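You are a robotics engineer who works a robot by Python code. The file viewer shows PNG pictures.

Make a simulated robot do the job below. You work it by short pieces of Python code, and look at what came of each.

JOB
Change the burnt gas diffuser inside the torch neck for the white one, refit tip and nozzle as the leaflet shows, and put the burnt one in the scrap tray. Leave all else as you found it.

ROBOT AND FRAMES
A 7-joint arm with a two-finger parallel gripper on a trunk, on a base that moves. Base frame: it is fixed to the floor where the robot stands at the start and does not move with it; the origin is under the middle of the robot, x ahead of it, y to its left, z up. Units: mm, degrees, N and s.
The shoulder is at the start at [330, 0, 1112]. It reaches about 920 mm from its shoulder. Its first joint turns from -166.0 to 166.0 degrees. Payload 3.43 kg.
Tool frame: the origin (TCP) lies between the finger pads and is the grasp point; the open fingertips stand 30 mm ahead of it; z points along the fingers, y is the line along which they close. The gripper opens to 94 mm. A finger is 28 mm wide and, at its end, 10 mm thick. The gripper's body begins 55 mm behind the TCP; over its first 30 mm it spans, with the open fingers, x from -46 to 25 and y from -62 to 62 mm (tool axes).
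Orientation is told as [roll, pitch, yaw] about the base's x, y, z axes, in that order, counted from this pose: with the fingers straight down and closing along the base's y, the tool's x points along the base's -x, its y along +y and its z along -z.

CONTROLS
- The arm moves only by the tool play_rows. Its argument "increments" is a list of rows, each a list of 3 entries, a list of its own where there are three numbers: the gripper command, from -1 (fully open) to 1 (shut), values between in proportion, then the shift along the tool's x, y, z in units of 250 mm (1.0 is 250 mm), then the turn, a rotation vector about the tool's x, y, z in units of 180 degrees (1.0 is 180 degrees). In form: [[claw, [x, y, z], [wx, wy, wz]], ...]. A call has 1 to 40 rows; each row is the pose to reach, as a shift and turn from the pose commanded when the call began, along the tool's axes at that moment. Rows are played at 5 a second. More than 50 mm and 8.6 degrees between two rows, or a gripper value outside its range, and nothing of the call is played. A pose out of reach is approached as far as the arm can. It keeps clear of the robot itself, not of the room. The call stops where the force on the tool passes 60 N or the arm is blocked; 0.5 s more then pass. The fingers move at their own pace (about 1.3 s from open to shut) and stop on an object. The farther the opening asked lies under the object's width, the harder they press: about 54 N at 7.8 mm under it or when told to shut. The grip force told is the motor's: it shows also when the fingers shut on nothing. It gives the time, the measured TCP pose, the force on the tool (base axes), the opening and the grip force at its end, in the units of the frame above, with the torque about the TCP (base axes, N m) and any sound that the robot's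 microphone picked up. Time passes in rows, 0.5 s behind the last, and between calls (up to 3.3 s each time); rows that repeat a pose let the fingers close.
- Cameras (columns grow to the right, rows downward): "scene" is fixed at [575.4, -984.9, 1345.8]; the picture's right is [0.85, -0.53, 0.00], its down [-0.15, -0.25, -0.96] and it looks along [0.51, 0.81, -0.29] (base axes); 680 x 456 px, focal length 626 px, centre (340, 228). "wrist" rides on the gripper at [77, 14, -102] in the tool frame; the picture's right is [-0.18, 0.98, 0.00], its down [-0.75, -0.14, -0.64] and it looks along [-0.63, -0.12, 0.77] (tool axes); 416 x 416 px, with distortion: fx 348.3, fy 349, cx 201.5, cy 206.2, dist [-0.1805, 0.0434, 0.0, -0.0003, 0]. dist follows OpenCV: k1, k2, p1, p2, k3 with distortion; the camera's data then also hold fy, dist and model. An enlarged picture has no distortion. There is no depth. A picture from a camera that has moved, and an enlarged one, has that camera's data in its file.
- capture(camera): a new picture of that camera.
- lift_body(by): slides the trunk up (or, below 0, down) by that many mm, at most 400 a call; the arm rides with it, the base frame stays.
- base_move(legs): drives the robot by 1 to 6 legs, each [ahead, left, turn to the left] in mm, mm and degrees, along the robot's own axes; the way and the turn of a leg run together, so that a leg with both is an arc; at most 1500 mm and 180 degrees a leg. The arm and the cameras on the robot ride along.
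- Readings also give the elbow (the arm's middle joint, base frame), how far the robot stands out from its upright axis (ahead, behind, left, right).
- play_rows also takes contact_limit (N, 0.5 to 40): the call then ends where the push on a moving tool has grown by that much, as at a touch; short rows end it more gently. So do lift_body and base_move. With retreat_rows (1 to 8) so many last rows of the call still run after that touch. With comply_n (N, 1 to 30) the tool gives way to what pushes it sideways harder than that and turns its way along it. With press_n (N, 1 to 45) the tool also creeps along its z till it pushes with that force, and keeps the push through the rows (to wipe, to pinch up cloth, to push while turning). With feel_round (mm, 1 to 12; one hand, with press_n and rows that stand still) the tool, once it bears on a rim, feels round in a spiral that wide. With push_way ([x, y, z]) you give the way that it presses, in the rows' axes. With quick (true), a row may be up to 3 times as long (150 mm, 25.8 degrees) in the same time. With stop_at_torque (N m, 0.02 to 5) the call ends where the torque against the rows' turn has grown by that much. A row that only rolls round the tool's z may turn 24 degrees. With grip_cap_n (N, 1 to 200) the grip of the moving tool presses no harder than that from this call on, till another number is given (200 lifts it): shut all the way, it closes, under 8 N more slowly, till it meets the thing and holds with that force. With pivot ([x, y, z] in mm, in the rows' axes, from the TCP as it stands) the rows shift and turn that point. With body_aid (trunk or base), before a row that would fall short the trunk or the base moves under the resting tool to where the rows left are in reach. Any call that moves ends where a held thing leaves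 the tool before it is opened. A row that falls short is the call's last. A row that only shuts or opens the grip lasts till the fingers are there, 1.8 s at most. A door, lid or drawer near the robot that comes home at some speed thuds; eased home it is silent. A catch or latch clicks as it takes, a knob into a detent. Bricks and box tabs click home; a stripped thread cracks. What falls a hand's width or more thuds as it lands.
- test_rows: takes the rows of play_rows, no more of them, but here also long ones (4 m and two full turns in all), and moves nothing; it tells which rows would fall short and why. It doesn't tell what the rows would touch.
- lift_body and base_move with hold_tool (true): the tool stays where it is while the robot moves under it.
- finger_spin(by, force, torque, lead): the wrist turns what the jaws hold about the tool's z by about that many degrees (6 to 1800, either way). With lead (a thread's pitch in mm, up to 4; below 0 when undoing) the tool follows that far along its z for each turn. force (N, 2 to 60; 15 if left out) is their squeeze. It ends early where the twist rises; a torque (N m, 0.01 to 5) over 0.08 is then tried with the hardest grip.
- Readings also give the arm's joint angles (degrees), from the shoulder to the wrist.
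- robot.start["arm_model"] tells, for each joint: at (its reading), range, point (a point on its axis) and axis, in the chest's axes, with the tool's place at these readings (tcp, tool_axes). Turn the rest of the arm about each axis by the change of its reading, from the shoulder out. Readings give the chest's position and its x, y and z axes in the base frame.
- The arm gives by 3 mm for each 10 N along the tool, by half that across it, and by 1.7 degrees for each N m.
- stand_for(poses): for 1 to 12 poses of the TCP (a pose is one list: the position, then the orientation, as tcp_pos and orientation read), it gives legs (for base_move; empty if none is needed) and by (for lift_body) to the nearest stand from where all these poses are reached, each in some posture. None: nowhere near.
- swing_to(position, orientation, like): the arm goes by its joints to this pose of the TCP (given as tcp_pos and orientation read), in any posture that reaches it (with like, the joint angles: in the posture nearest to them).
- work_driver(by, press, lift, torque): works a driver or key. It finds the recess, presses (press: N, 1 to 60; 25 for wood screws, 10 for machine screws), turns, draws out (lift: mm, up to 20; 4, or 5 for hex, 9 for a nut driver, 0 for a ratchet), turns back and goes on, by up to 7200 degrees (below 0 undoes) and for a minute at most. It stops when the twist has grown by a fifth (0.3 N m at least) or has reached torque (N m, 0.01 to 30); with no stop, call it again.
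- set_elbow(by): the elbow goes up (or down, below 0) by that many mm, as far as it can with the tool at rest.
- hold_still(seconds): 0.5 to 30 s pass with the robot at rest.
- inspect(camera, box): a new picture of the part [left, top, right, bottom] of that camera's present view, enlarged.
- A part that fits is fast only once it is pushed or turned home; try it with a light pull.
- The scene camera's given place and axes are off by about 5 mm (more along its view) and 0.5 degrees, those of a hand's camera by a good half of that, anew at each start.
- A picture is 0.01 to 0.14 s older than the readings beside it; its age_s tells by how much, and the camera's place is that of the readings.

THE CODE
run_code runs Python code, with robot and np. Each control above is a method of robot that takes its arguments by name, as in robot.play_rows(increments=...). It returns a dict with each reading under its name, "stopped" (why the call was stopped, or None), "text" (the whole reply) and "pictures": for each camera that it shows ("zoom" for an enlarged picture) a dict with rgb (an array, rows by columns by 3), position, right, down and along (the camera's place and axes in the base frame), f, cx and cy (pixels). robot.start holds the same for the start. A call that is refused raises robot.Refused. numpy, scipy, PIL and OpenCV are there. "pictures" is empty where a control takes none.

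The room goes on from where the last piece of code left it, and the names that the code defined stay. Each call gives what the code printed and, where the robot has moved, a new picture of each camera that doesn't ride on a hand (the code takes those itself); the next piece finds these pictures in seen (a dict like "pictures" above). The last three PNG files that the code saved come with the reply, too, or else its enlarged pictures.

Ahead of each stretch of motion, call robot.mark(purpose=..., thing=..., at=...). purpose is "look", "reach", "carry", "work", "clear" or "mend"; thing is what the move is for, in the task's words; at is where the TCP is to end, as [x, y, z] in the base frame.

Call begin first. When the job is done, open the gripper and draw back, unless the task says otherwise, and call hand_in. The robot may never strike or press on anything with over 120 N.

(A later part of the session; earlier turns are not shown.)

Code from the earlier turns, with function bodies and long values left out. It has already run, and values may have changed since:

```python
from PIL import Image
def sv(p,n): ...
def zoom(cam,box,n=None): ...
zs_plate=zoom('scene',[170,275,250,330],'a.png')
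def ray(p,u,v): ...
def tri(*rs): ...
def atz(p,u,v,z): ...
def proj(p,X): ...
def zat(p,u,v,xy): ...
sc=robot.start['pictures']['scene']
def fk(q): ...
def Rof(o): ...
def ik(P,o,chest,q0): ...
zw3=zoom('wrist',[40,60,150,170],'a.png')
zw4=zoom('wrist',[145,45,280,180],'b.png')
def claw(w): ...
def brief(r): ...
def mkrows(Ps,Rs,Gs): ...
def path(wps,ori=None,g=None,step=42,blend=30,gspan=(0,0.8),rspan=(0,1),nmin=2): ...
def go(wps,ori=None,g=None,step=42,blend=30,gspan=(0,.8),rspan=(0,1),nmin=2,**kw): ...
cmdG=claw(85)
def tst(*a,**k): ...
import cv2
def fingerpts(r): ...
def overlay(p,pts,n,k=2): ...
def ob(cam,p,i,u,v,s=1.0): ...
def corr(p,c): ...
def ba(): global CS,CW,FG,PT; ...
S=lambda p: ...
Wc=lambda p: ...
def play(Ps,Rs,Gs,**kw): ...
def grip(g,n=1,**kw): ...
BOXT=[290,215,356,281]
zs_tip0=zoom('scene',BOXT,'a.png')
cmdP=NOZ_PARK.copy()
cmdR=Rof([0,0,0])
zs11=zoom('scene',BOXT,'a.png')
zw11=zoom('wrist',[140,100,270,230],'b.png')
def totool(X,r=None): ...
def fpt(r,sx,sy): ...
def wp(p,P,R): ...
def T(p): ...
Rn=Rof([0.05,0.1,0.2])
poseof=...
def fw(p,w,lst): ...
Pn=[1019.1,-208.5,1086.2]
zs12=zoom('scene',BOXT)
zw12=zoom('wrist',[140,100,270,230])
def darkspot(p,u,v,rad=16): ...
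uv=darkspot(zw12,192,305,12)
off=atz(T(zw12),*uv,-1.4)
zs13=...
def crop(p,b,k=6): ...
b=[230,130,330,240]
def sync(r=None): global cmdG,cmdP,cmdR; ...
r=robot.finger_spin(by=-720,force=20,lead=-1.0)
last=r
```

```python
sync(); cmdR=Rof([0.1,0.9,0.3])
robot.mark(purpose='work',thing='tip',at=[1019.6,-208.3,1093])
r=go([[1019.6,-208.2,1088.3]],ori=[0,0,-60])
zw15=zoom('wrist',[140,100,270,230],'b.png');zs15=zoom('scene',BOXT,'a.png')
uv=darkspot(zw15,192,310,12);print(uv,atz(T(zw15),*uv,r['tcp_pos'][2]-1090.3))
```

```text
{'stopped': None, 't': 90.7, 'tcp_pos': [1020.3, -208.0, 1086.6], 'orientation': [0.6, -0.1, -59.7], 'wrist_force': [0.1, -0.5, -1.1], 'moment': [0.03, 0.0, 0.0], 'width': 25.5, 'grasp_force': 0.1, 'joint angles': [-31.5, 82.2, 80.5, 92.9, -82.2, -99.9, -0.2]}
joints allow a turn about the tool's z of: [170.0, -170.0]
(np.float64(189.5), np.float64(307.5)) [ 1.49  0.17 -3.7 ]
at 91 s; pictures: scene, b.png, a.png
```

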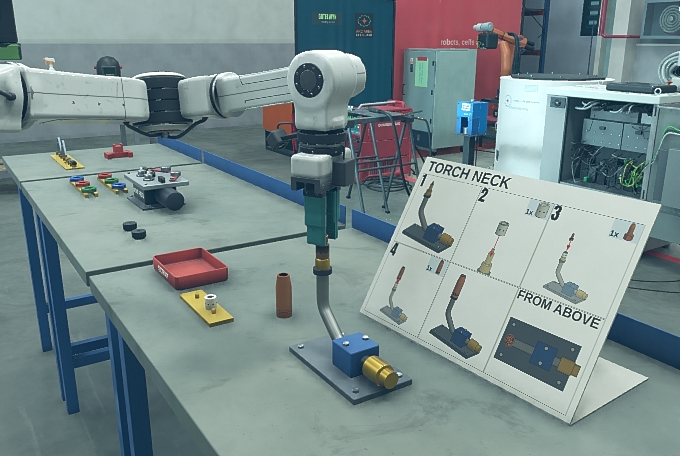

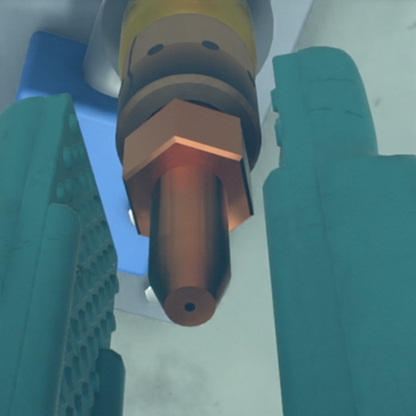

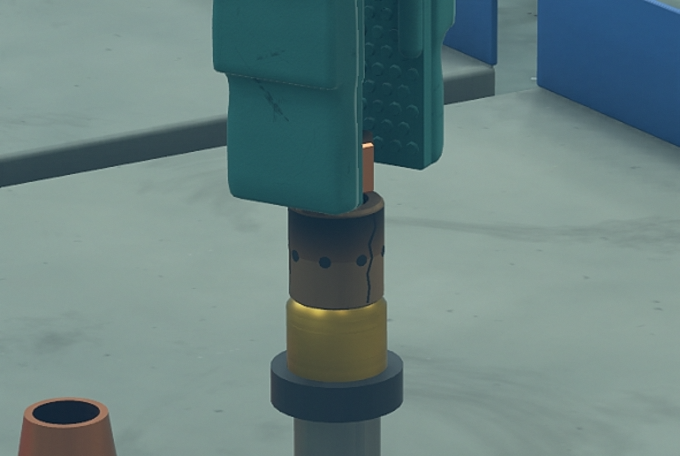

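```python
r=robot.finger_spin(by=-1800,force=20,lead=-1.0);last=r;print(r['text'])
zs16=zoom('scene',BOXT,'a.png')
zw16=zoom('wrist',[140,100,270,230],'b.png')
```

```text
t: 112.9
tcp_pos: [1020.8, -207.2, 1093.2]
orientation: [0.3, -0.4, 90.7]
wrist_force: [-0.4, -0.2, -0.9]
moment: [-0.03, 0.01, -0.01]
width: 15.5
grasp_force: 16.7
joint angles: [-29.1, 73.3, 69.0, 92.8, -73.2, -111.4, -148.1]
elbow: [878.8, 69.9, 1191.4]
trunk travel left (down, up): [-480.0, 130.0]
robot x, y, heading: [216.7, -75.0, 0.1]
stands out: [911.0, 450.0, 332.0, 335.0]
chest position: [547.3, -76.1, 1285.0]
chest axes: [[1.0, 0.0017, -0.0002], [-0.0017, 1.0, 0.0], [0.0002, 0.0, 1.0]]
fingers rolled: -510.0
strokes: 4
stopped: it has come off its thread and is still held
at 113 s; pictures: scene, a.png, b.png
```

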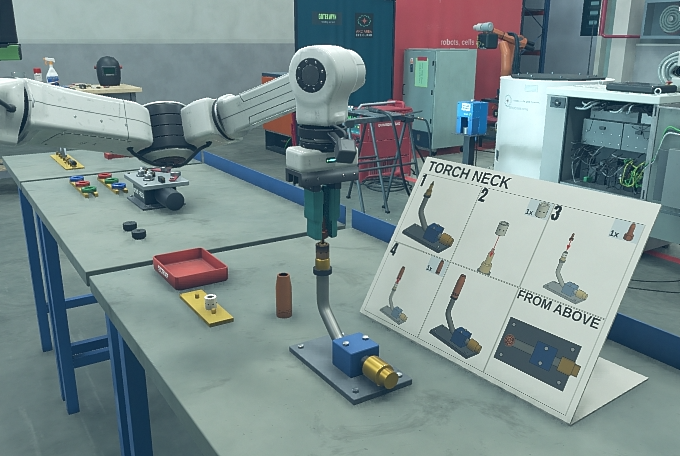

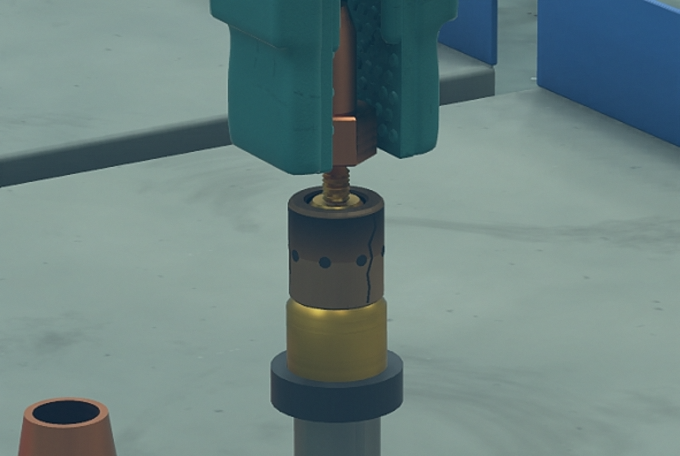

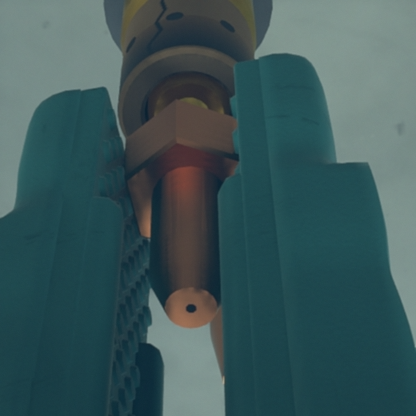

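```python
sync(); tip_off=last
robot.mark(purpose='carry',thing='tip',at=[935,-115,911])
r=go([cmdP+[0,0,32],[935,-115,1110],[935,-115,920]],ori=[0,0,0],rspan=(0.05,0.7),step=36,blend=45,grip_cap_n=25)
zw17=zoom('wrist',[140,100,270,230],'b.png')
r=go([[935,-115,907]],step=2.5,contact_limit=3)
c=proj(S(sc),[935,-115,895]);BOXP=[int(c[0]-35),int(c[1]-35),int(c[0]+35),int(c[1]+35)]
zs17=zoom('scene',BOXP,'a.png')
zs18=zoom('scene',BOXT,'c.png')
```

```text
{'stopped': None, 't': 118.6, 'tcp_pos': [935.6, -116.1, 921.1], 'orientation': [0.3, 0.0, 0.1], 'wrist_force': [0.8, -0.8, 0.9], 'moment': [0.03, -0.01, 0.01], 'width': 15.0, 'grasp_force': 25.3, 'joint angles': [-52.1, 71.5, 100.6, 108.4, -69.0, -86.5, -58.7]}
joints allow a turn about the tool's z of: [210.0, -130.0]
t: 120.5
tcp_pos: [934.6, -115.1, 910.6]
orientation: [0.3, 0.0, 0.1]
wrist_force: [-0.3, -0.1, 1.6]
moment: [0.01, 0.0, -0.02]
width: 15.0
grasp_force: 26.3
joint angles: [-52.2, 70.6, 101.4, 107.8, -68.0, -85.9, -58.3]
elbow: [788.6, 174.8, 1157.2]
joints allow a turn about the tool's z of: [230.0, -130.0]
trunk travel left (down, up): [-481.0, 129.0]
robot x, y, heading: [216.7, -75.0, 0.1]
stands out: [821.0, 450.0, 332.0, 335.0]
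chest position: [547.2, -76.0, 1285.6]
chest axes: [[1.0, 0.0017, -0.0002], [-0.0017, 1.0, -0.0001], [0.0002, 0.0001, 1.0]]
stopped in row 7: the force on the tool changed by as much as was asked; the commanded pose now lies on the row's line, as far along as the tool got
at 121 s; pictures: scene, b.png, a.png, c.png
```

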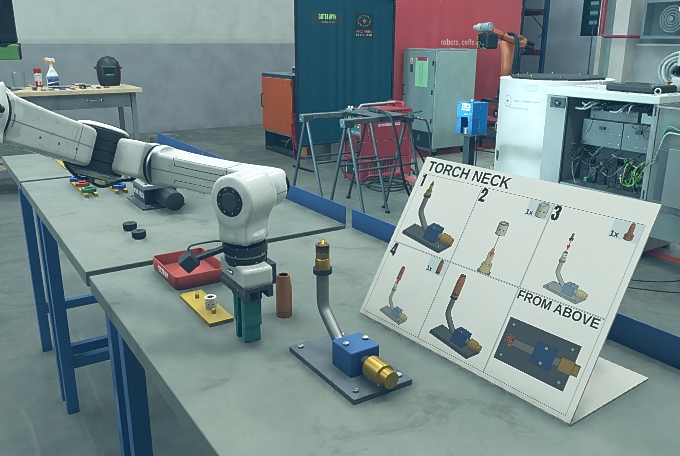

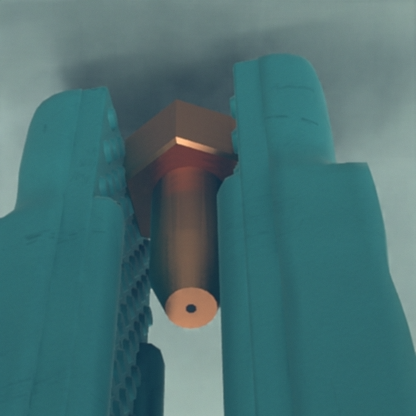

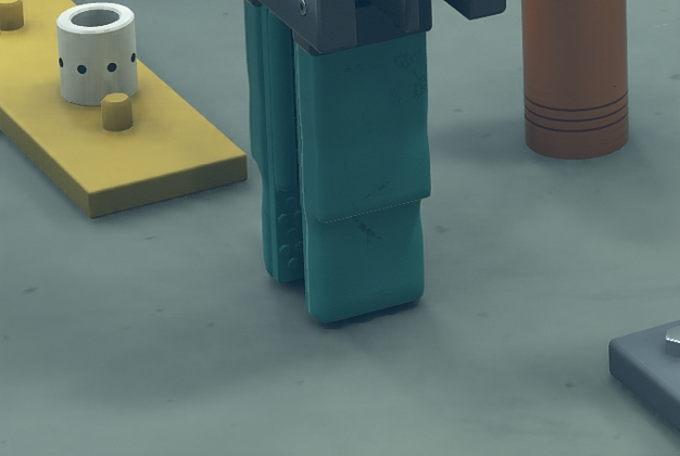

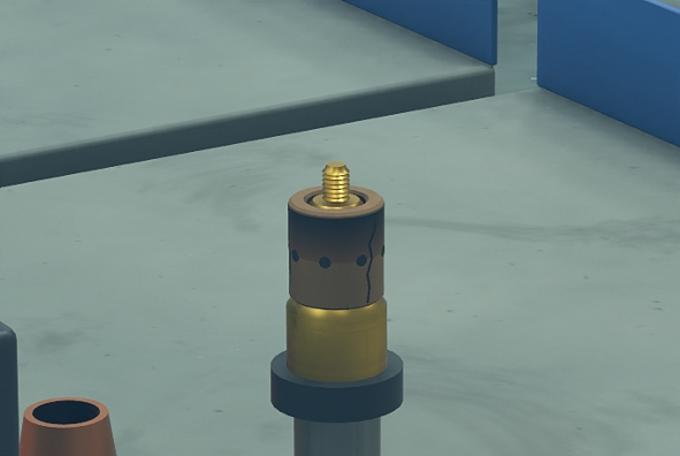

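```python
TIP_PARK=np.array([935,-115,910.6]); cmdP=TIP_PARK.copy(); cmdR=Rof([0,0,0])
robot.mark(purpose='clear',thing='tip',at=[935,-115,980])
r=grip(claw(33))
zw_tp=zoom('wrist',[140,100,270,230],'c.png')
AX=np.array([1019.8,-208.0])
robot.mark(purpose='reach',thing='burnt gas diffuser',at=[*AX,1070])
r=go([[935,-115,1000],[955,-135,1118],[*AX,1122],[*AX,1070.5]],step=40,blend=25)
zs19=zoom('scene',BOXT,'a.png')
zw19=zoom('wrist',[140,100,270,230],'b.png')
```

```text
{'stopped': None, 't': 121.5, 'tcp_pos': [932.9, -114.8, 910.0], 'orientation': [0.3, 0.0, 0.1], 'wrist_force': [-0.8, 0.4, 0.7], 'moment': [0.01, 0.0, 0.0], 'width': 33.2, 'grasp_force': 0.0, 'joint angles': [-52.3, 70.6, 101.5, 107.9, -67.9, -85.9, -58.4]}
mean force: [-0.07, -0.04, 0.71]
joints allow a turn about the tool's z of: [230.0, -130.0]
{'stopped': None, 't': 124.6, 'tcp_pos': [1019.2, -208.7, 1071.4], 'orientation': [0.0, -0.3, 0.0], 'wrist_force': [-0.5, 0.4, -0.4], 'moment': [-0.02, 0.01, 0.01], 'width': 33.2, 'grasp_force': 0.0, 'joint angles': [-32.1, 83.8, 85.0, 92.9, -83.9, -95.2, -60.2]}
joints allow a turn about the tool's z of: [230.0, -110.0]
at 125 s; pictures: scene, c.png, a.png, b.png
```

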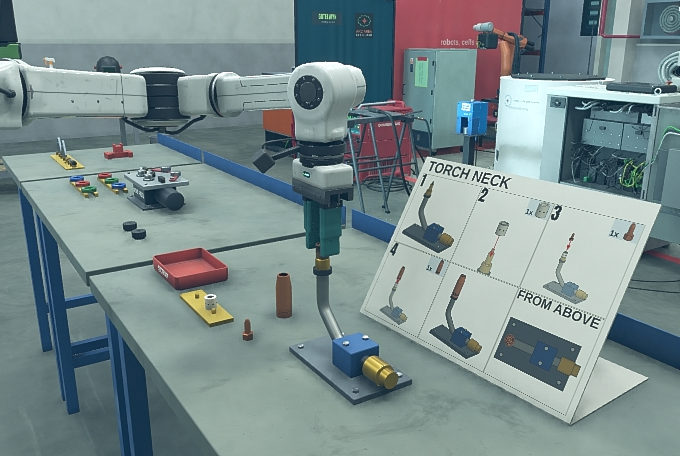

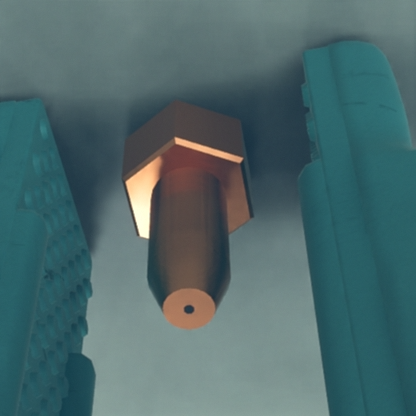

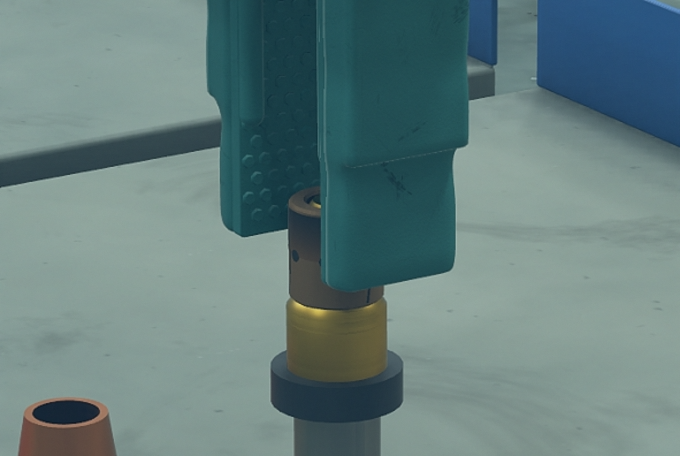

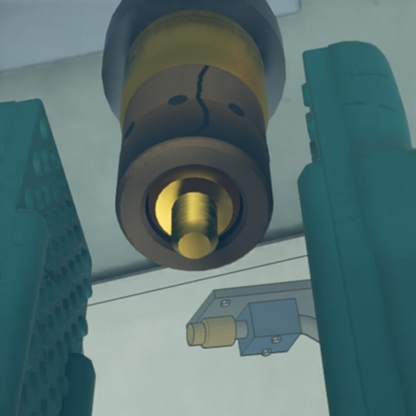

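```python
print('stud top',zat(S(zs18),336,164,AX),atz(T(zw19),194,246,1071.2-1061))
r=grip(1.0,grip_cap_n=15)
zw20=zoom('wrist',[140,100,270,230])
robot.mark(purpose='work',thing='burnt gas diffuser',at=[*AX,1108])
r=go([[*AX,1108]],step=7,contact_limit=15)
zs21=zoom('scene',BOXT,'a.png')
zw21=zoom('wrist',[140,100,270,230],'b.png')
```

```text
stud top [1019.86 -208.03 1061.06] [ 0.19  0.5  10.2 ]
{'stopped': None, 't': 126.1, 'tcp_pos': [1020.5, -207.6, 1071.8], 'orientation': [0.0, -0.3, 0.0], 'wrist_force': [0.4, 0.2, -0.4], 'moment': [0.0, 0.01, -0.01], 'width': 19.2, 'grasp_force': 14.4, 'joint angles': [-32.0, 83.8, 84.9, 92.8, -83.9, -95.3, -60.1]}
mean force: [0.19, 0.17, 0.03]
joints allow a turn about the tool's z of: [230.0, -110.0]
{'stopped': None, 't': 128.3, 'tcp_pos': [1019.4, -208.9, 1108.8], 'orientation': [0.0, -0.3, 0.0], 'wrist_force': [0.6, 0.5, -0.1], 'moment': [0.0, 0.0, 0.02], 'width': 19.2, 'grasp_force': 15.0, 'joint angles': [-31.7, 86.3, 81.8, 92.8, -86.5, -98.3, -60.5]}
joints allow a turn about the tool's z of: [230.0, -110.0]
at 128 s; pictures: scene, a.png, b.png
```

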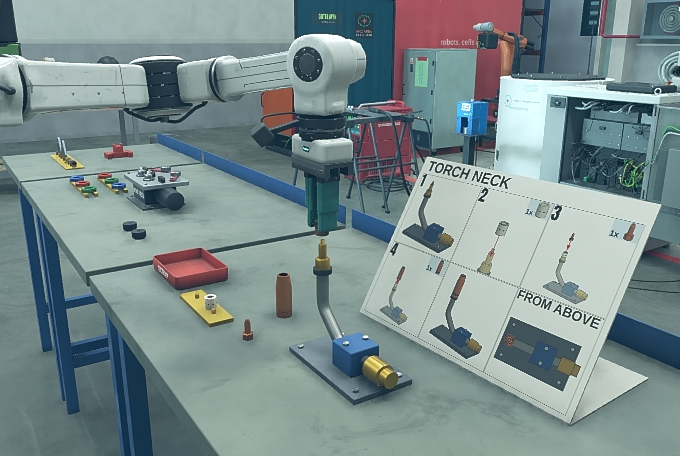

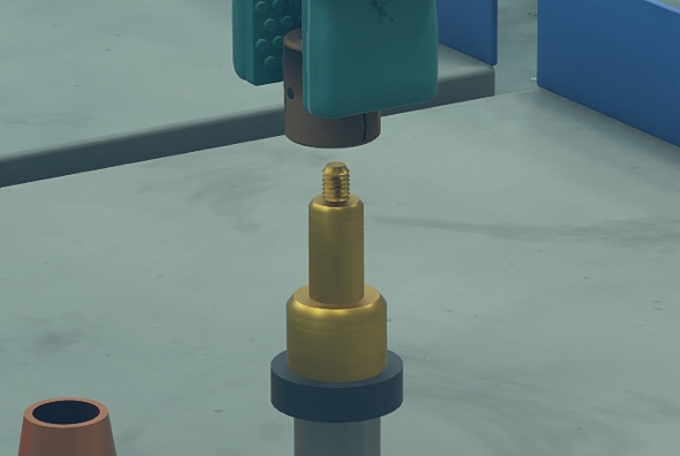

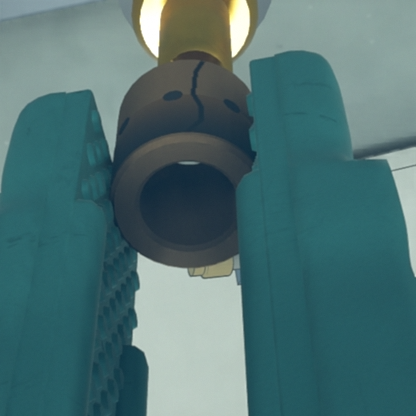

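```python
p4=Wc(wp(zw4,*poseof[id(zw3)]))
tc=np.mean([atz(p4,*uv,904) for uv in ((37,158),(348,95),(366,300),(90,350))],0);print(tc)
TR=np.array([tc[0],tc[1]-10])
robot.mark(purpose='carry',thing='burnt gas diffuser',at=[*TR,921])
r=go([[1015,-180,1118],[*TR,1060],[*TR,932]],step=46,blend=90)
r=go([[*TR,915]],step=3,contact_limit=3)
zs22=zoom('scene',[140,225,250,335],'a.png')
```

```text
[950.92 212.91 904.  ]
{'stopped': None, 't': 132.1, 'tcp_pos': [951.1, 203.7, 933.5], 'orientation': [0.0, -0.2, 0.0], 'wrist_force': [-0.5, 0.7, -0.1], 'moment': [-0.03, -0.01, -0.02], 'width': 19.2, 'grasp_force': 15.8, 'joint angles': [-82.9, 70.5, 91.4, 88.5, -70.5, -88.1, -6.1]}
joints allow a turn about the tool's z of: [180.0, -180.0]
t: 133.9
tcp_pos: [950.2, 201.9, 923.5]
orientation: [0.0, -0.2, 0.0]
wrist_force: [0.3, 0.0, 1.4]
moment: [0.01, 0.01, -0.02]
width: 19.2
grasp_force: 15.0
joint angles: [-82.9, 69.6, 91.8, 88.1, -69.7, -87.5, -5.9]
elbow: [625.7, 264.6, 1154.9]
joints allow a turn about the tool's z of: [180.0, -180.0]
trunk travel left (down, up): [-481.0, 129.0]
robot x, y, heading: [216.7, -75.0, 0.1]
stands out: [780.0, 450.0, 426.0, 335.0]
chest position: [546.3, -75.9, 1285.2]
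chest axes: [[1.0, 0.0017, -0.0001], [-0.0017, 1.0, -0.0001], [0.0001, 0.0001, 1.0]]
stopped in row 6: the force on the tool changed by as much as was asked; the commanded pose now lies on the row's line, as far along as the tool got
at 134 s; pictures: scene, a.png
```

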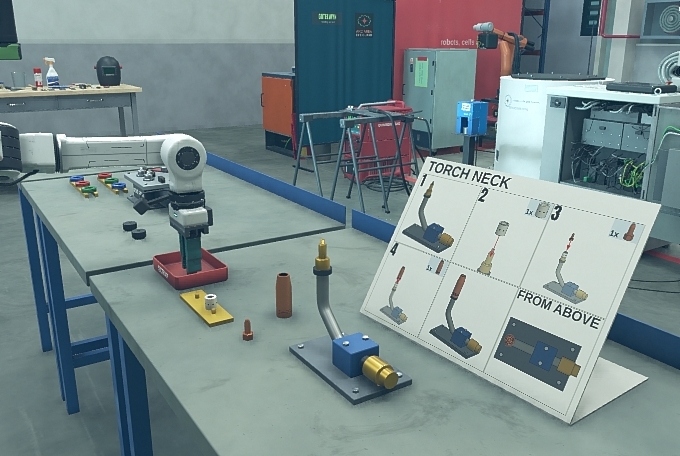

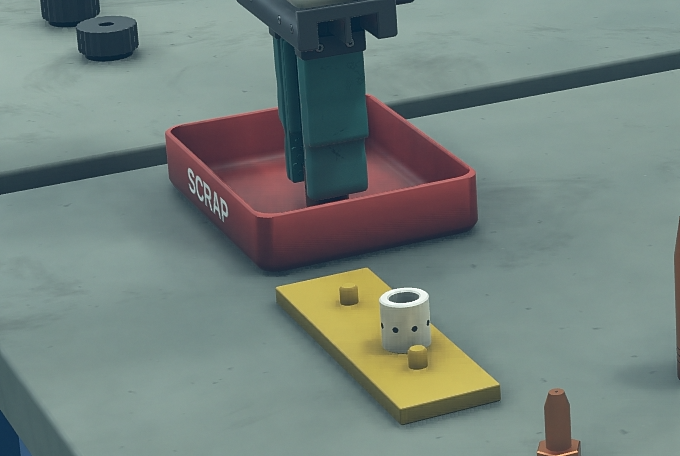

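```python
cmdP=np.array([*TR,923.3]);cmdR=Rof([0,0,0])
robot.mark(purpose='clear',thing='burnt gas diffuser',at=[*TR,975])
r=grip(claw(34))
robot.mark(purpose='reach',thing='white gas diffuser',at=[920.5,16.5,926])
r=go([[*TR,982],[920.5,16.5,982],[920.5,16.5,945]],step=38,blend=26)
BOXD=[175,265,245,335]
zs23=zoom('scene',BOXD,'a.png')
zw23=zoom('wrist',[140,70,270,200],'b.png')
```

```text
{'stopped': None, 't': 134.9, 'tcp_pos': [950.3, 200.5, 923.5], 'orientation': [0.0, -0.2, 0.0], 'wrist_force': [-0.6, -0.1, 0.7], 'moment': [-0.04, 0.01, -0.02], 'width': 34.5, 'grasp_force': 0.0, 'joint angles': [-82.9, 69.6, 91.8, 88.2, -69.6, -87.5, -6.0]}
mean force: [0.12, -0.17, 0.74]
joints allow a turn about the tool's z of: [180.0, -180.0]
{'stopped': None, 't': 137.5, 'tcp_pos': [918.4, 15.8, 946.3], 'orientation': [0.0, -0.2, 0.0], 'wrist_force': [0.0, -0.9, 0.0], 'moment': [-0.02, 0.05, -0.01], 'width': 34.5, 'grasp_force': 0.0, 'joint angles': [-74.0, 66.5, 93.9, 111.8, -66.6, -95.1, -37.5]}
joints allow a turn about the tool's z of: [150.0, -140.0]
at 138 s; pictures: scene, a.png, b.png
```

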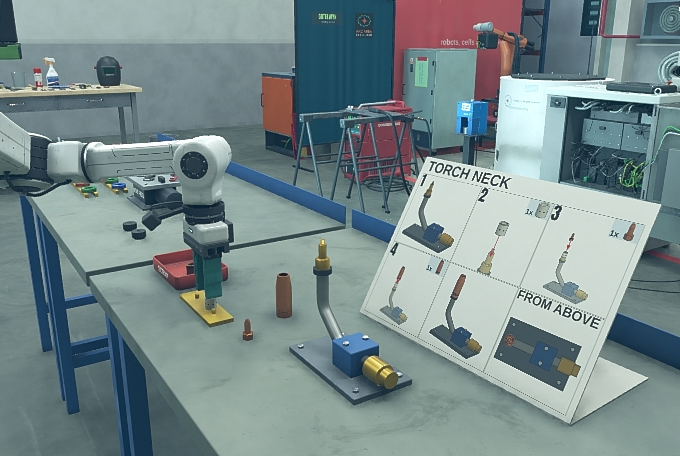

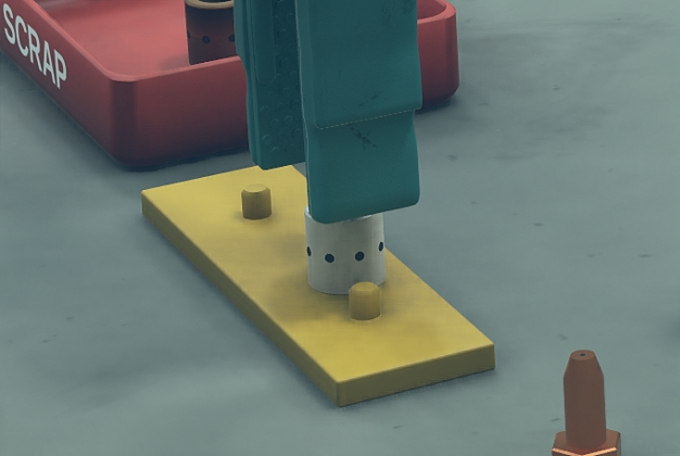

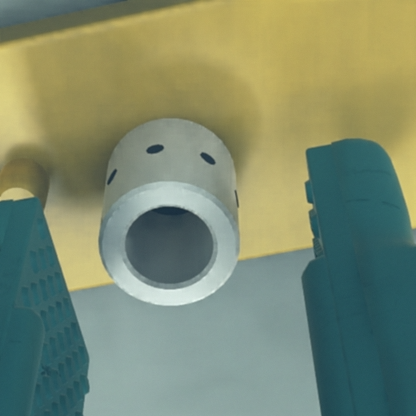

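```python
def local(ps,corners,w,P,R):
    # scene picture re-centred so that the finger corners fit the pose P,R
    q=S(ps);e=np.mean([np.array(uv)-proj(q,P+R@np.array([sx*(14+FG[1]),sy*(w/2+FG[0]),30+FG[2]])) for (sx,sy),uv in corners.items()],0)
    q['cx']+=e[0];q['cy']+=e[1];print('px shift',e);return q
def conv(p,q,u,v): return q['cx']+(u-p['cx'])*q['f']/p['f'],q['cy']+(v-p['cy'])*q['f']/p['f']
Rm=Rof(last['orientation'])
q=local(zs23,{(1,1):(260,171),(1,-1):(308,215)},34.5,cmdP,Rm)
uv=conv(zs_plate,zs23,344,179);print(uv)
X,e=tri(ray(q,*uv),ray(Wc(wp(zw23,cmdP,Rm)),169.5,247));print(X,e,X-cmdP)
def circ(C,rad,n=24): return [np.array(C)+rad*np.array([np.cos(a),np.sin(a),0]) for a in np.linspace(0,2*np.pi,n,endpoint=False)]
overlay(Wc(wp(zw23,cmdP,Rm)),circ(X-[0,0,.8],10.4)+circ(X-[0,0,21],10.4)+circ(X-[0,0,.8],6.5),'a.png',3)
Image.fromarray(crop(zs23,[230,140,430,300],5)).save('b.png')
```

```text
px shift [-10.62   0.29]
(343.19704636475694, 205.83727857362902)
[921.68  13.29 908.85] [0.41, 0.41] [  1.18  -3.21 -36.15]
at 138 s; pictures: a.png, b.png
```

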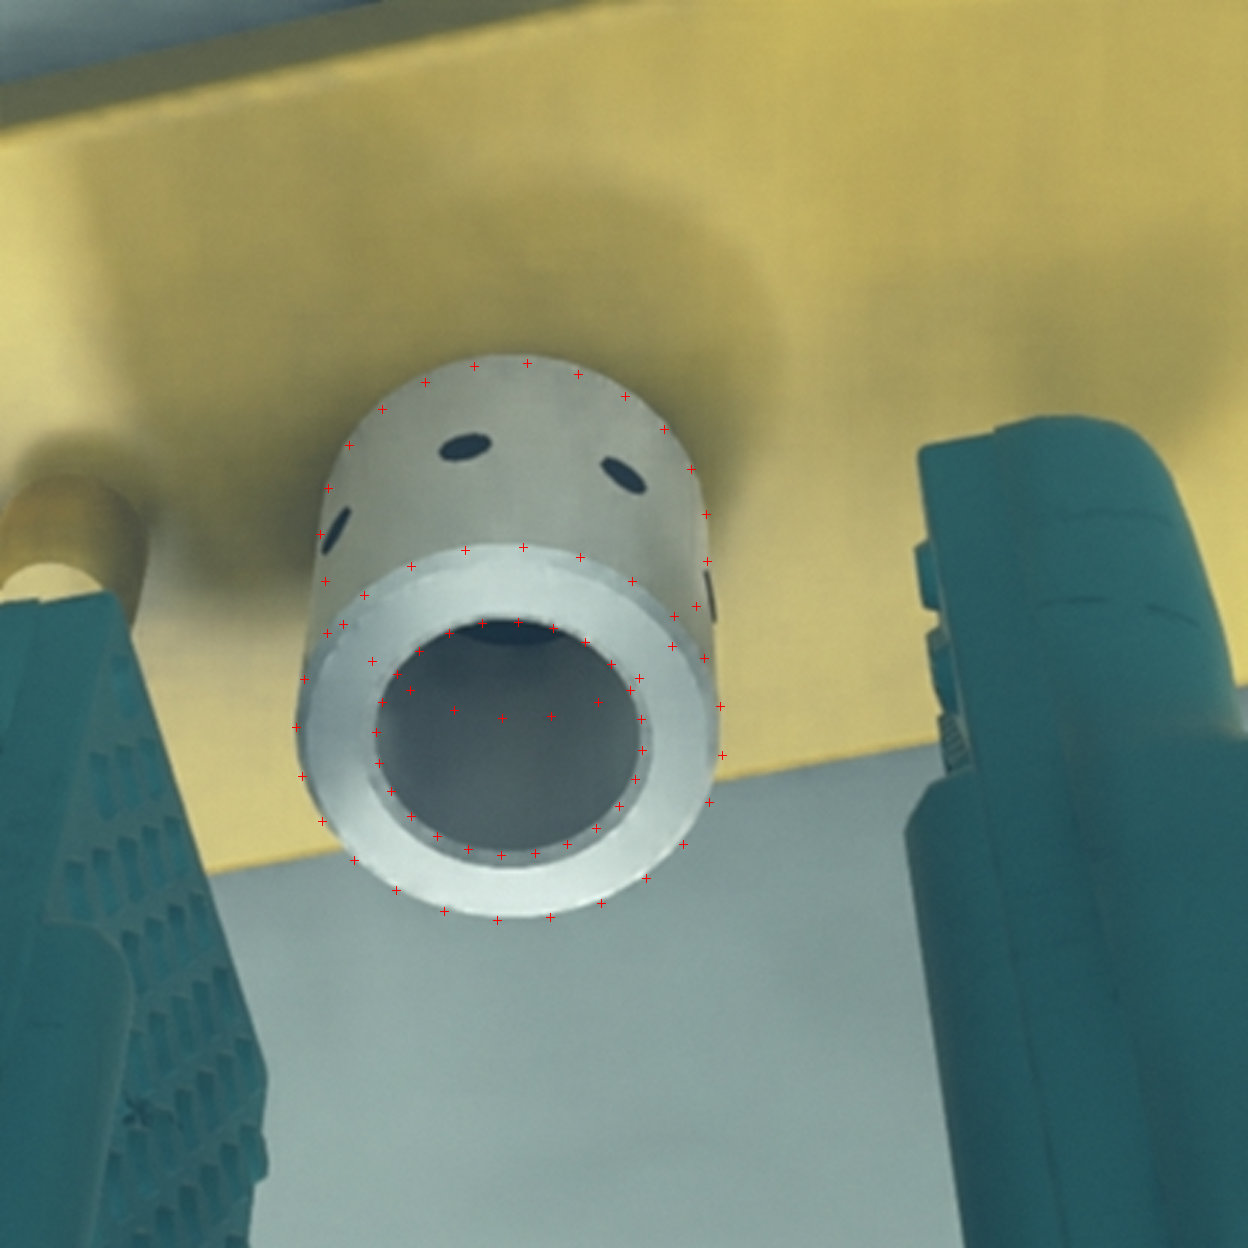

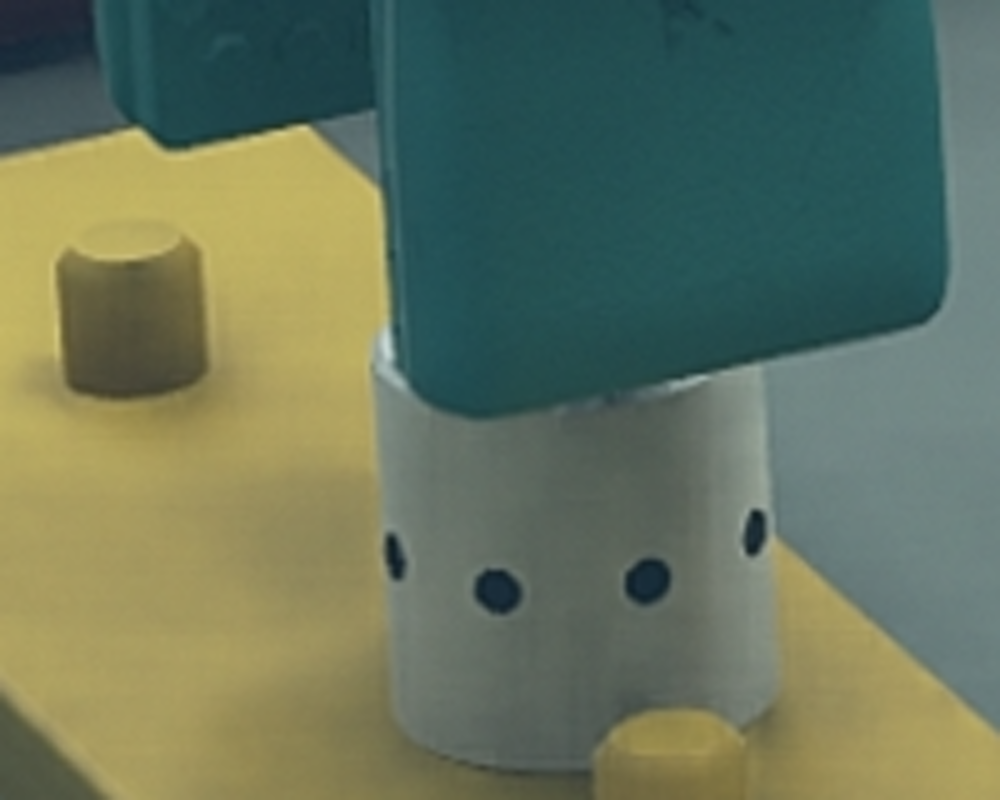

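```python
WD=np.array([921.9,13.2,927.0])
robot.mark(purpose='reach',thing='white gas diffuser',at=WD.tolist())
r=go([WD+[0,0,9],WD],g=claw(30),step=8,contact_limit=5)
zw24=zoom('wrist',[140,100,270,230],'a.png')
if not r['stopped']:
    r=grip(1.0,grip_cap_n=15)
    zw25=zoom('wrist',[140,100,270,230],'b.png')
    zs25=zoom('scene',BOXD,'c.png')
```

```text
{'stopped': None, 't': 138.9, 'tcp_pos': [920.4, 12.9, 926.8], 'orientation': [0.0, -0.2, 0.0], 'wrist_force': [0.1, 0.7, -0.4], 'moment': [0.0, -0.01, 0.0], 'width': 31.4, 'grasp_force': 0.0, 'joint angles': [-73.8, 65.0, 95.5, 110.6, -64.6, -93.8, -37.0]}
joints allow a turn about the tool's z of: [160.0, -150.0]
{'stopped': None, 't': 140.3, 'tcp_pos': [920.7, 12.9, 926.9], 'orientation': [0.0, -0.2, 0.0], 'wrist_force': [-0.9, -1.2, 1.3], 'moment': [-0.01, 0.02, 0.04], 'width': 19.5, 'grasp_force': 14.6, 'joint angles': [-73.8, 64.9, 95.4, 110.5, -64.7, -93.8, -37.0]}
mean force: [-0.17, 0.13, 0.09]
joints allow a turn about the tool's z of: [160.0, -150.0]
at 140 s; pictures: scene, a.png, b.png, c.png
```

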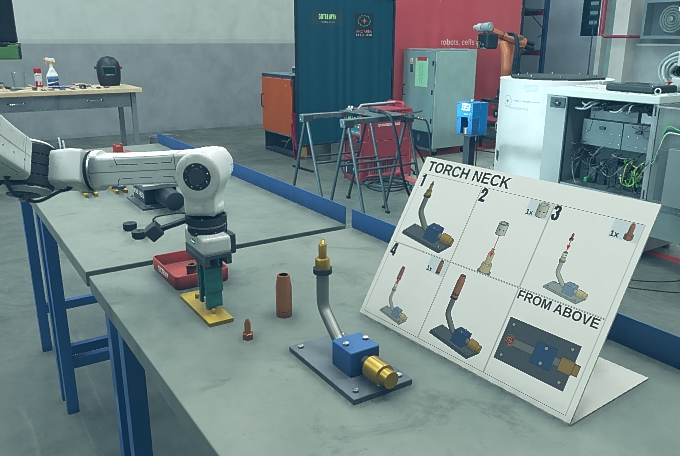

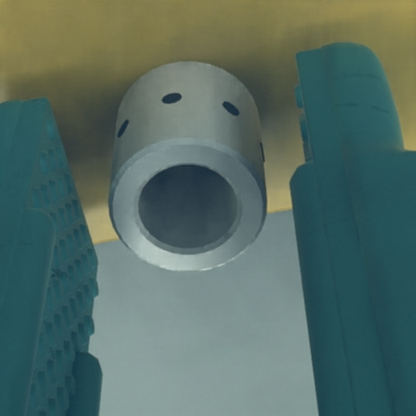

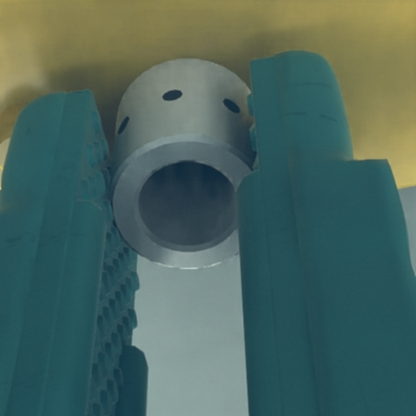

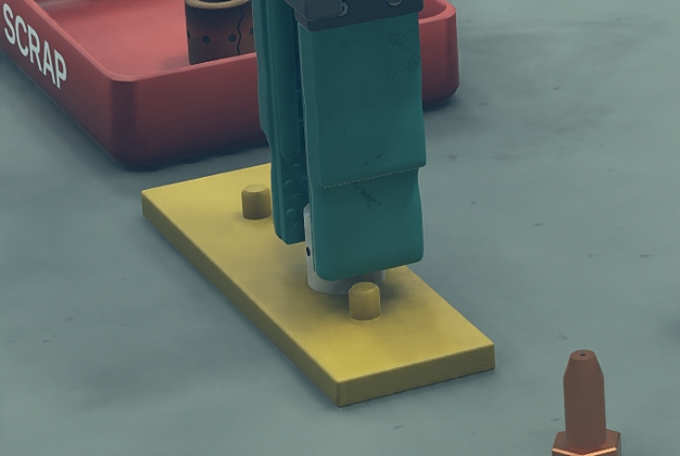

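```python
AX2=np.array([1020.7,-207.5])
robot.mark(purpose='carry',thing='white gas diffuser',at=[*AX2,1071])
r=go([WD+[0,0,70],[995,-150,1130],[*AX2,1130],[*AX2,1105]],step=40,blend=40)
zs26=zoom('scene',BOXT,'a.png')
zw26=zoom('wrist',[140,70,270,200],'b.png')
```

```text
{'stopped': None, 't': 143.4, 'tcp_pos': [1021.0, -210.1, 1106.3], 'orientation': [0.0, -0.2, 0.0], 'wrist_force': [0.1, 0.2, -0.2], 'moment': [-0.01, -0.03, 0.0], 'width': 19.3, 'grasp_force': 14.5, 'joint angles': [-31.6, 86.3, 81.6, 92.4, -86.5, -98.4, -60.3]}
joints allow a turn about the tool's z of: [230.0, -110.0]
at 143 s; pictures: scene, a.png, b.png
```

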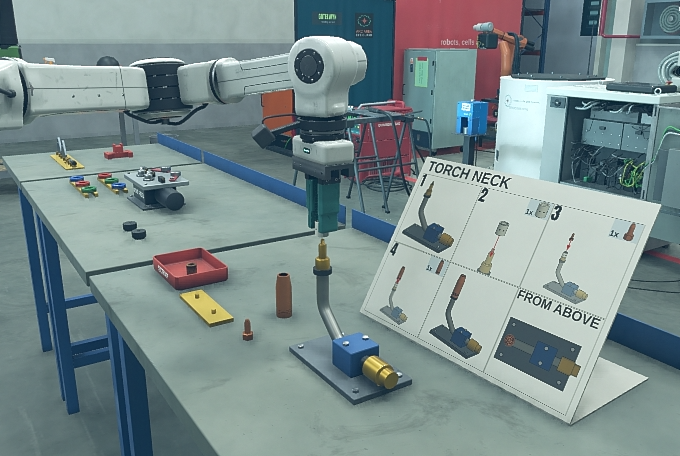

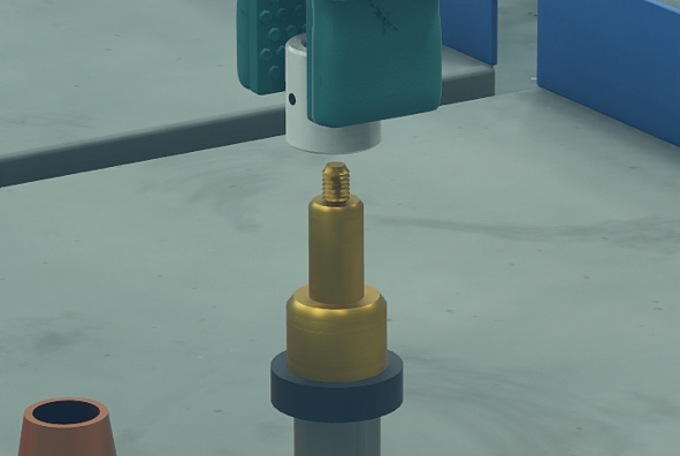

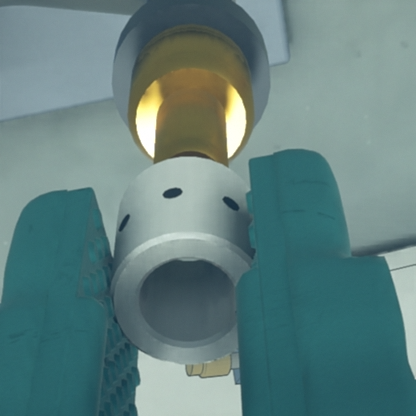

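```python
AX2=np.array([1021.5,-207.1])
r=go([[*AX2,1097],[*AX2,1066]],step=4,blend=3,contact_limit=5)
zs27=zoom('scene',BOXT,'a.png')
zw27=zoom('wrist',[140,100,270,230],'b.png')
```

```text
t: 146.9
tcp_pos: [1021.5, -208.4, 1071.0]
orientation: [0.0, -0.2, 0.0]
wrist_force: [-0.4, 0.2, 1.1]
moment: [-0.01, 0.02, 0.0]
width: 19.3
grasp_force: 14.5
joint angles: [-32.0, 83.1, 83.7, 92.5, -83.3, -96.5, -59.8]
elbow: [876.7, 86.2, 1244.2]
joints allow a turn about the tool's z of: [230.0, -110.0]
trunk travel left (down, up): [-478.0, 132.0]
robot x, y, heading: [216.7, -75.0, 0.1]
stands out: [908.0, 450.0, 332.0, 335.0]
chest position: [546.6, -75.3, 1282.5]
chest axes: [[1.0, 0.0018, -0.0002], [-0.0018, 1.0, 0.0], [0.0002, 0.0, 1.0]]
stopped in row 15: the force on the tool changed by as much as was asked; the commanded pose now lies on the row's line, as far along as the tool got
at 147 s; pictures: scene, a.png, b.png
```

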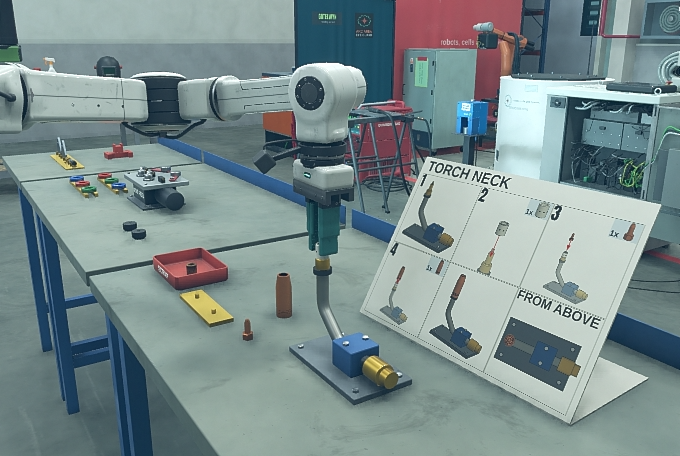

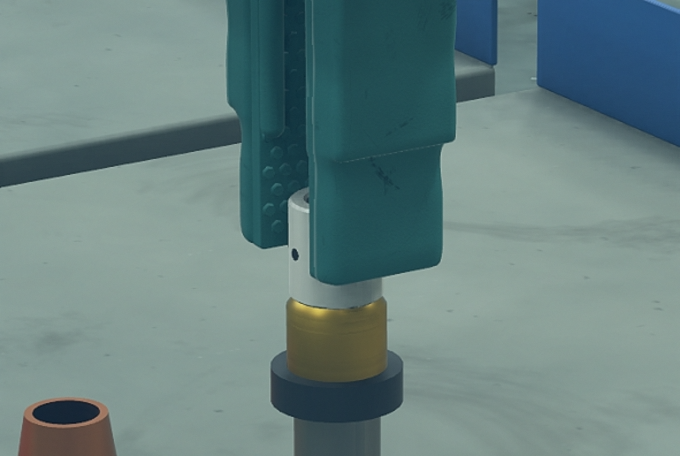

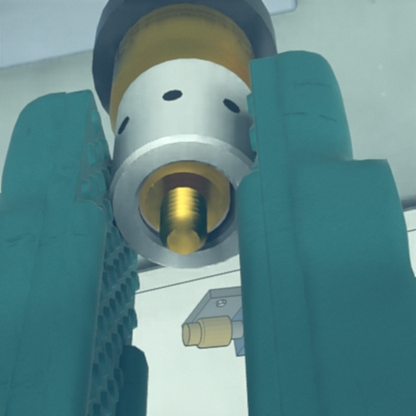

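```python
cmdP=np.array([*AX2,1070.5]);cmdR=Rof([0,0,0])
robot.mark(purpose='clear',thing='white gas diffuser',at=[*AX2,1115])
r=grip(claw(33))
robot.mark(purpose='reach',thing='tip',at=TIP_PARK.tolist())
r=go([[*AX2,1122],[950,-131,1115],[935,-115,1000],TIP_PARK+[0,0,8]],step=40,blend=25)
zs28=zoom('scene',BOXT,'a.png')
zw28=zoom('wrist',[140,100,270,230],'b.png')
zs28b=zoom('scene',BOXP,'c.png')
```

```text
{'stopped': None, 't': 147.4, 'tcp_pos': [1021.9, -208.3, 1070.5], 'orientation': [0.0, 0.0, 0.1], 'wrist_force': [-0.3, -0.5, 0.1], 'moment': [0.01, -0.01, 0.0], 'width': 33.4, 'grasp_force': 0.1, 'joint angles': [-32.0, 83.0, 83.7, 92.4, -83.2, -96.5, -59.7]}
mean force: [-0.08, -0.15, 0.9]
joints allow a turn about the tool's z of: [230.0, -110.0]
{'stopped': None, 't': 150.6, 'tcp_pos': [934.0, -116.1, 919.8], 'orientation': [0.0, 0.0, 0.1], 'wrist_force': [-0.6, 0.2, 0.7], 'moment': [-0.04, -0.04, 0.01], 'width': 33.4, 'grasp_force': 0.1, 'joint angles': [-52.5, 71.1, 100.4, 108.7, -68.8, -86.6, -58.5]}
joints allow a turn about the tool's z of: [210.0, -130.0]
at 151 s; pictures: scene, a.png, b.png, c.png
```

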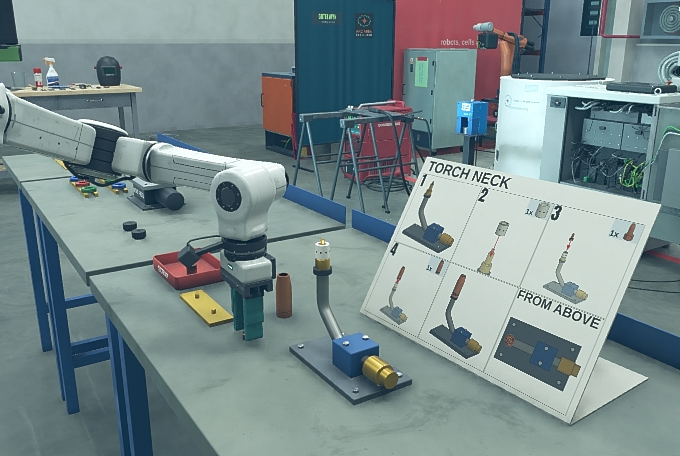

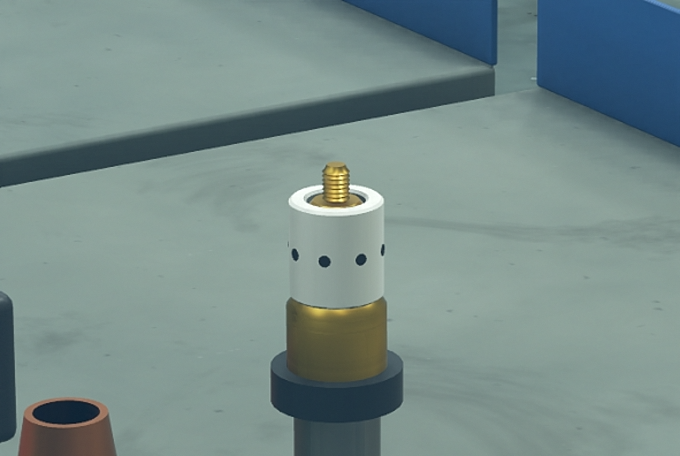

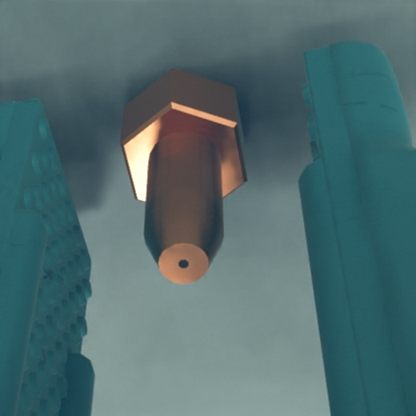

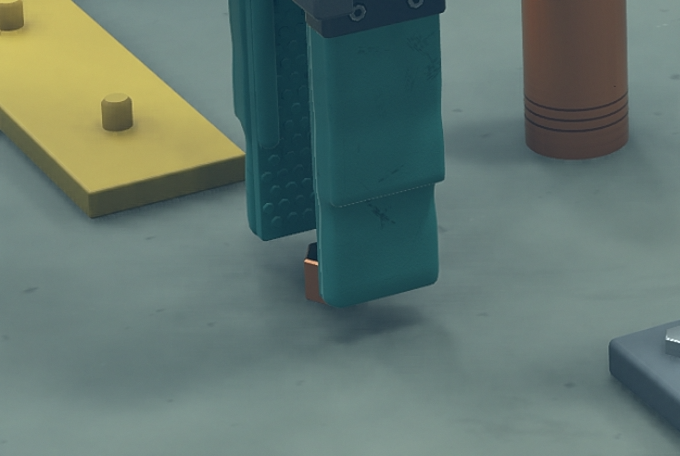

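```python
Rm=Rof(last['orientation'])
q=local(zs28b,{(1,1):(261,241),(1,-1):(319,298)},33.4,cmdP,Rm)
pw=Wc(wp(zw28,cmdP,Rm))
X,e=tri(ray(q,304.5,260),ray(pw,172,105));print('vertex',X-cmdP,e)
hx=np.array([atz(pw,u,v,X[2]-.4) for u,v in ((122,145),(236,124),(138,198),(246,180))]);print(hx-cmdP,hx.mean(0)-cmdP)
print('top',atz(pw,183.5,264,X[2]+23.2)-cmdP)
# same measure for the earlier centred pose
q=local(zs11,{(1,1):(240,177),(1,-1):(314,218)},30.4,np.array(Pn),Rn)
X2,e=tri(ray(q,300,157),ray(Wc(wp(zw11,Pn,Rn)),181,147));print('ref vertex',X2-Pn,e)
Image.fromarray(crop(zs28b,[230,200,400,320],6)).save('b.png')
```

```text
px shift [-1.99 -0.05]
vertex [-10.17  -0.5  -28.34] [0.19, 0.19]
[[ -5.55  -8.34 -28.74]
 [ -5.85   7.34 -28.74]
 [  3.11  -8.03 -28.74]
 [  3.01   7.33 -28.74]] [ -1.32  -0.43 -28.74]
top [-1.33 -0.59 -5.14]
px shift [-1.37  0.7 ]
ref vertex [ -7.77   0.27 -21.93] [0.11, 0.11]
at 151 s; pictures: b.png
```

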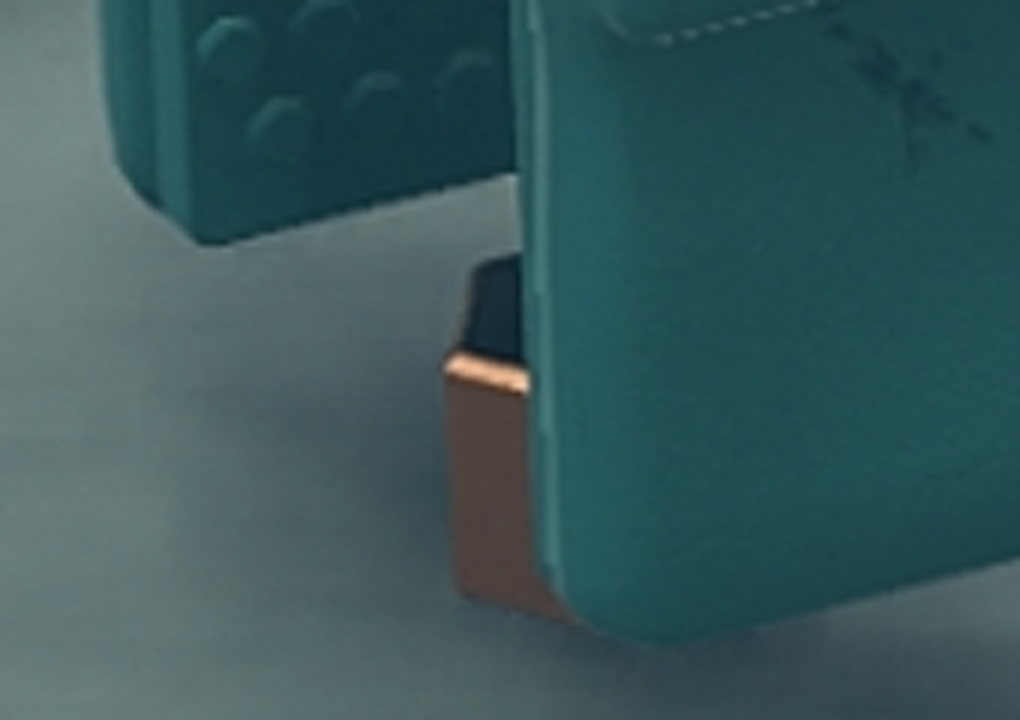

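```python
TG=cmdP+[-1.3,-0.5,-6]
robot.mark(purpose='reach',thing='tip',at=TG.tolist())
r=go([TG],g=claw(24),step=5)
r=grip(1.0,grip_cap_n=20)
zw29=zoom('wrist',[140,100,270,230],'b.png')
zs29=zoom('scene',BOXP,'c.png')
print(darkspot(zw29,190,303,14))
```

```text
{'stopped': None, 't': 151.7, 'tcp_pos': [932.3, -115.7, 911.1], 'orientation': [0.0, 0.0, 0.2], 'wrist_force': [-0.1, -1.3, 0.0], 'moment': [0.01, -0.02, 0.03], 'width': 24.5, 'grasp_force': 0.1, 'joint angles': [-52.7, 70.4, 101.1, 108.5, -67.9, -86.2, -58.5]}
joints allow a turn about the tool's z of: [230.0, -130.0]
{'stopped': None, 't': 153.4, 'tcp_pos': [932.1, -115.8, 911.5], 'orientation': [0.0, 0.0, 0.1], 'wrist_force': [-0.5, -0.1, 1.5], 'moment': [-0.01, -0.02, 0.01], 'width': 15.6, 'grasp_force': 16.0, 'joint angles': [-52.7, 70.4, 101.0, 108.5, -67.9, -86.3, -58.5]}
mean force: [0.08, 0.08, 0.39]
joints allow a turn about the tool's z of: [230.0, -130.0]
(np.float64(189.5), np.float64(308.5))
at 153 s; pictures: scene, b.png, c.png
```

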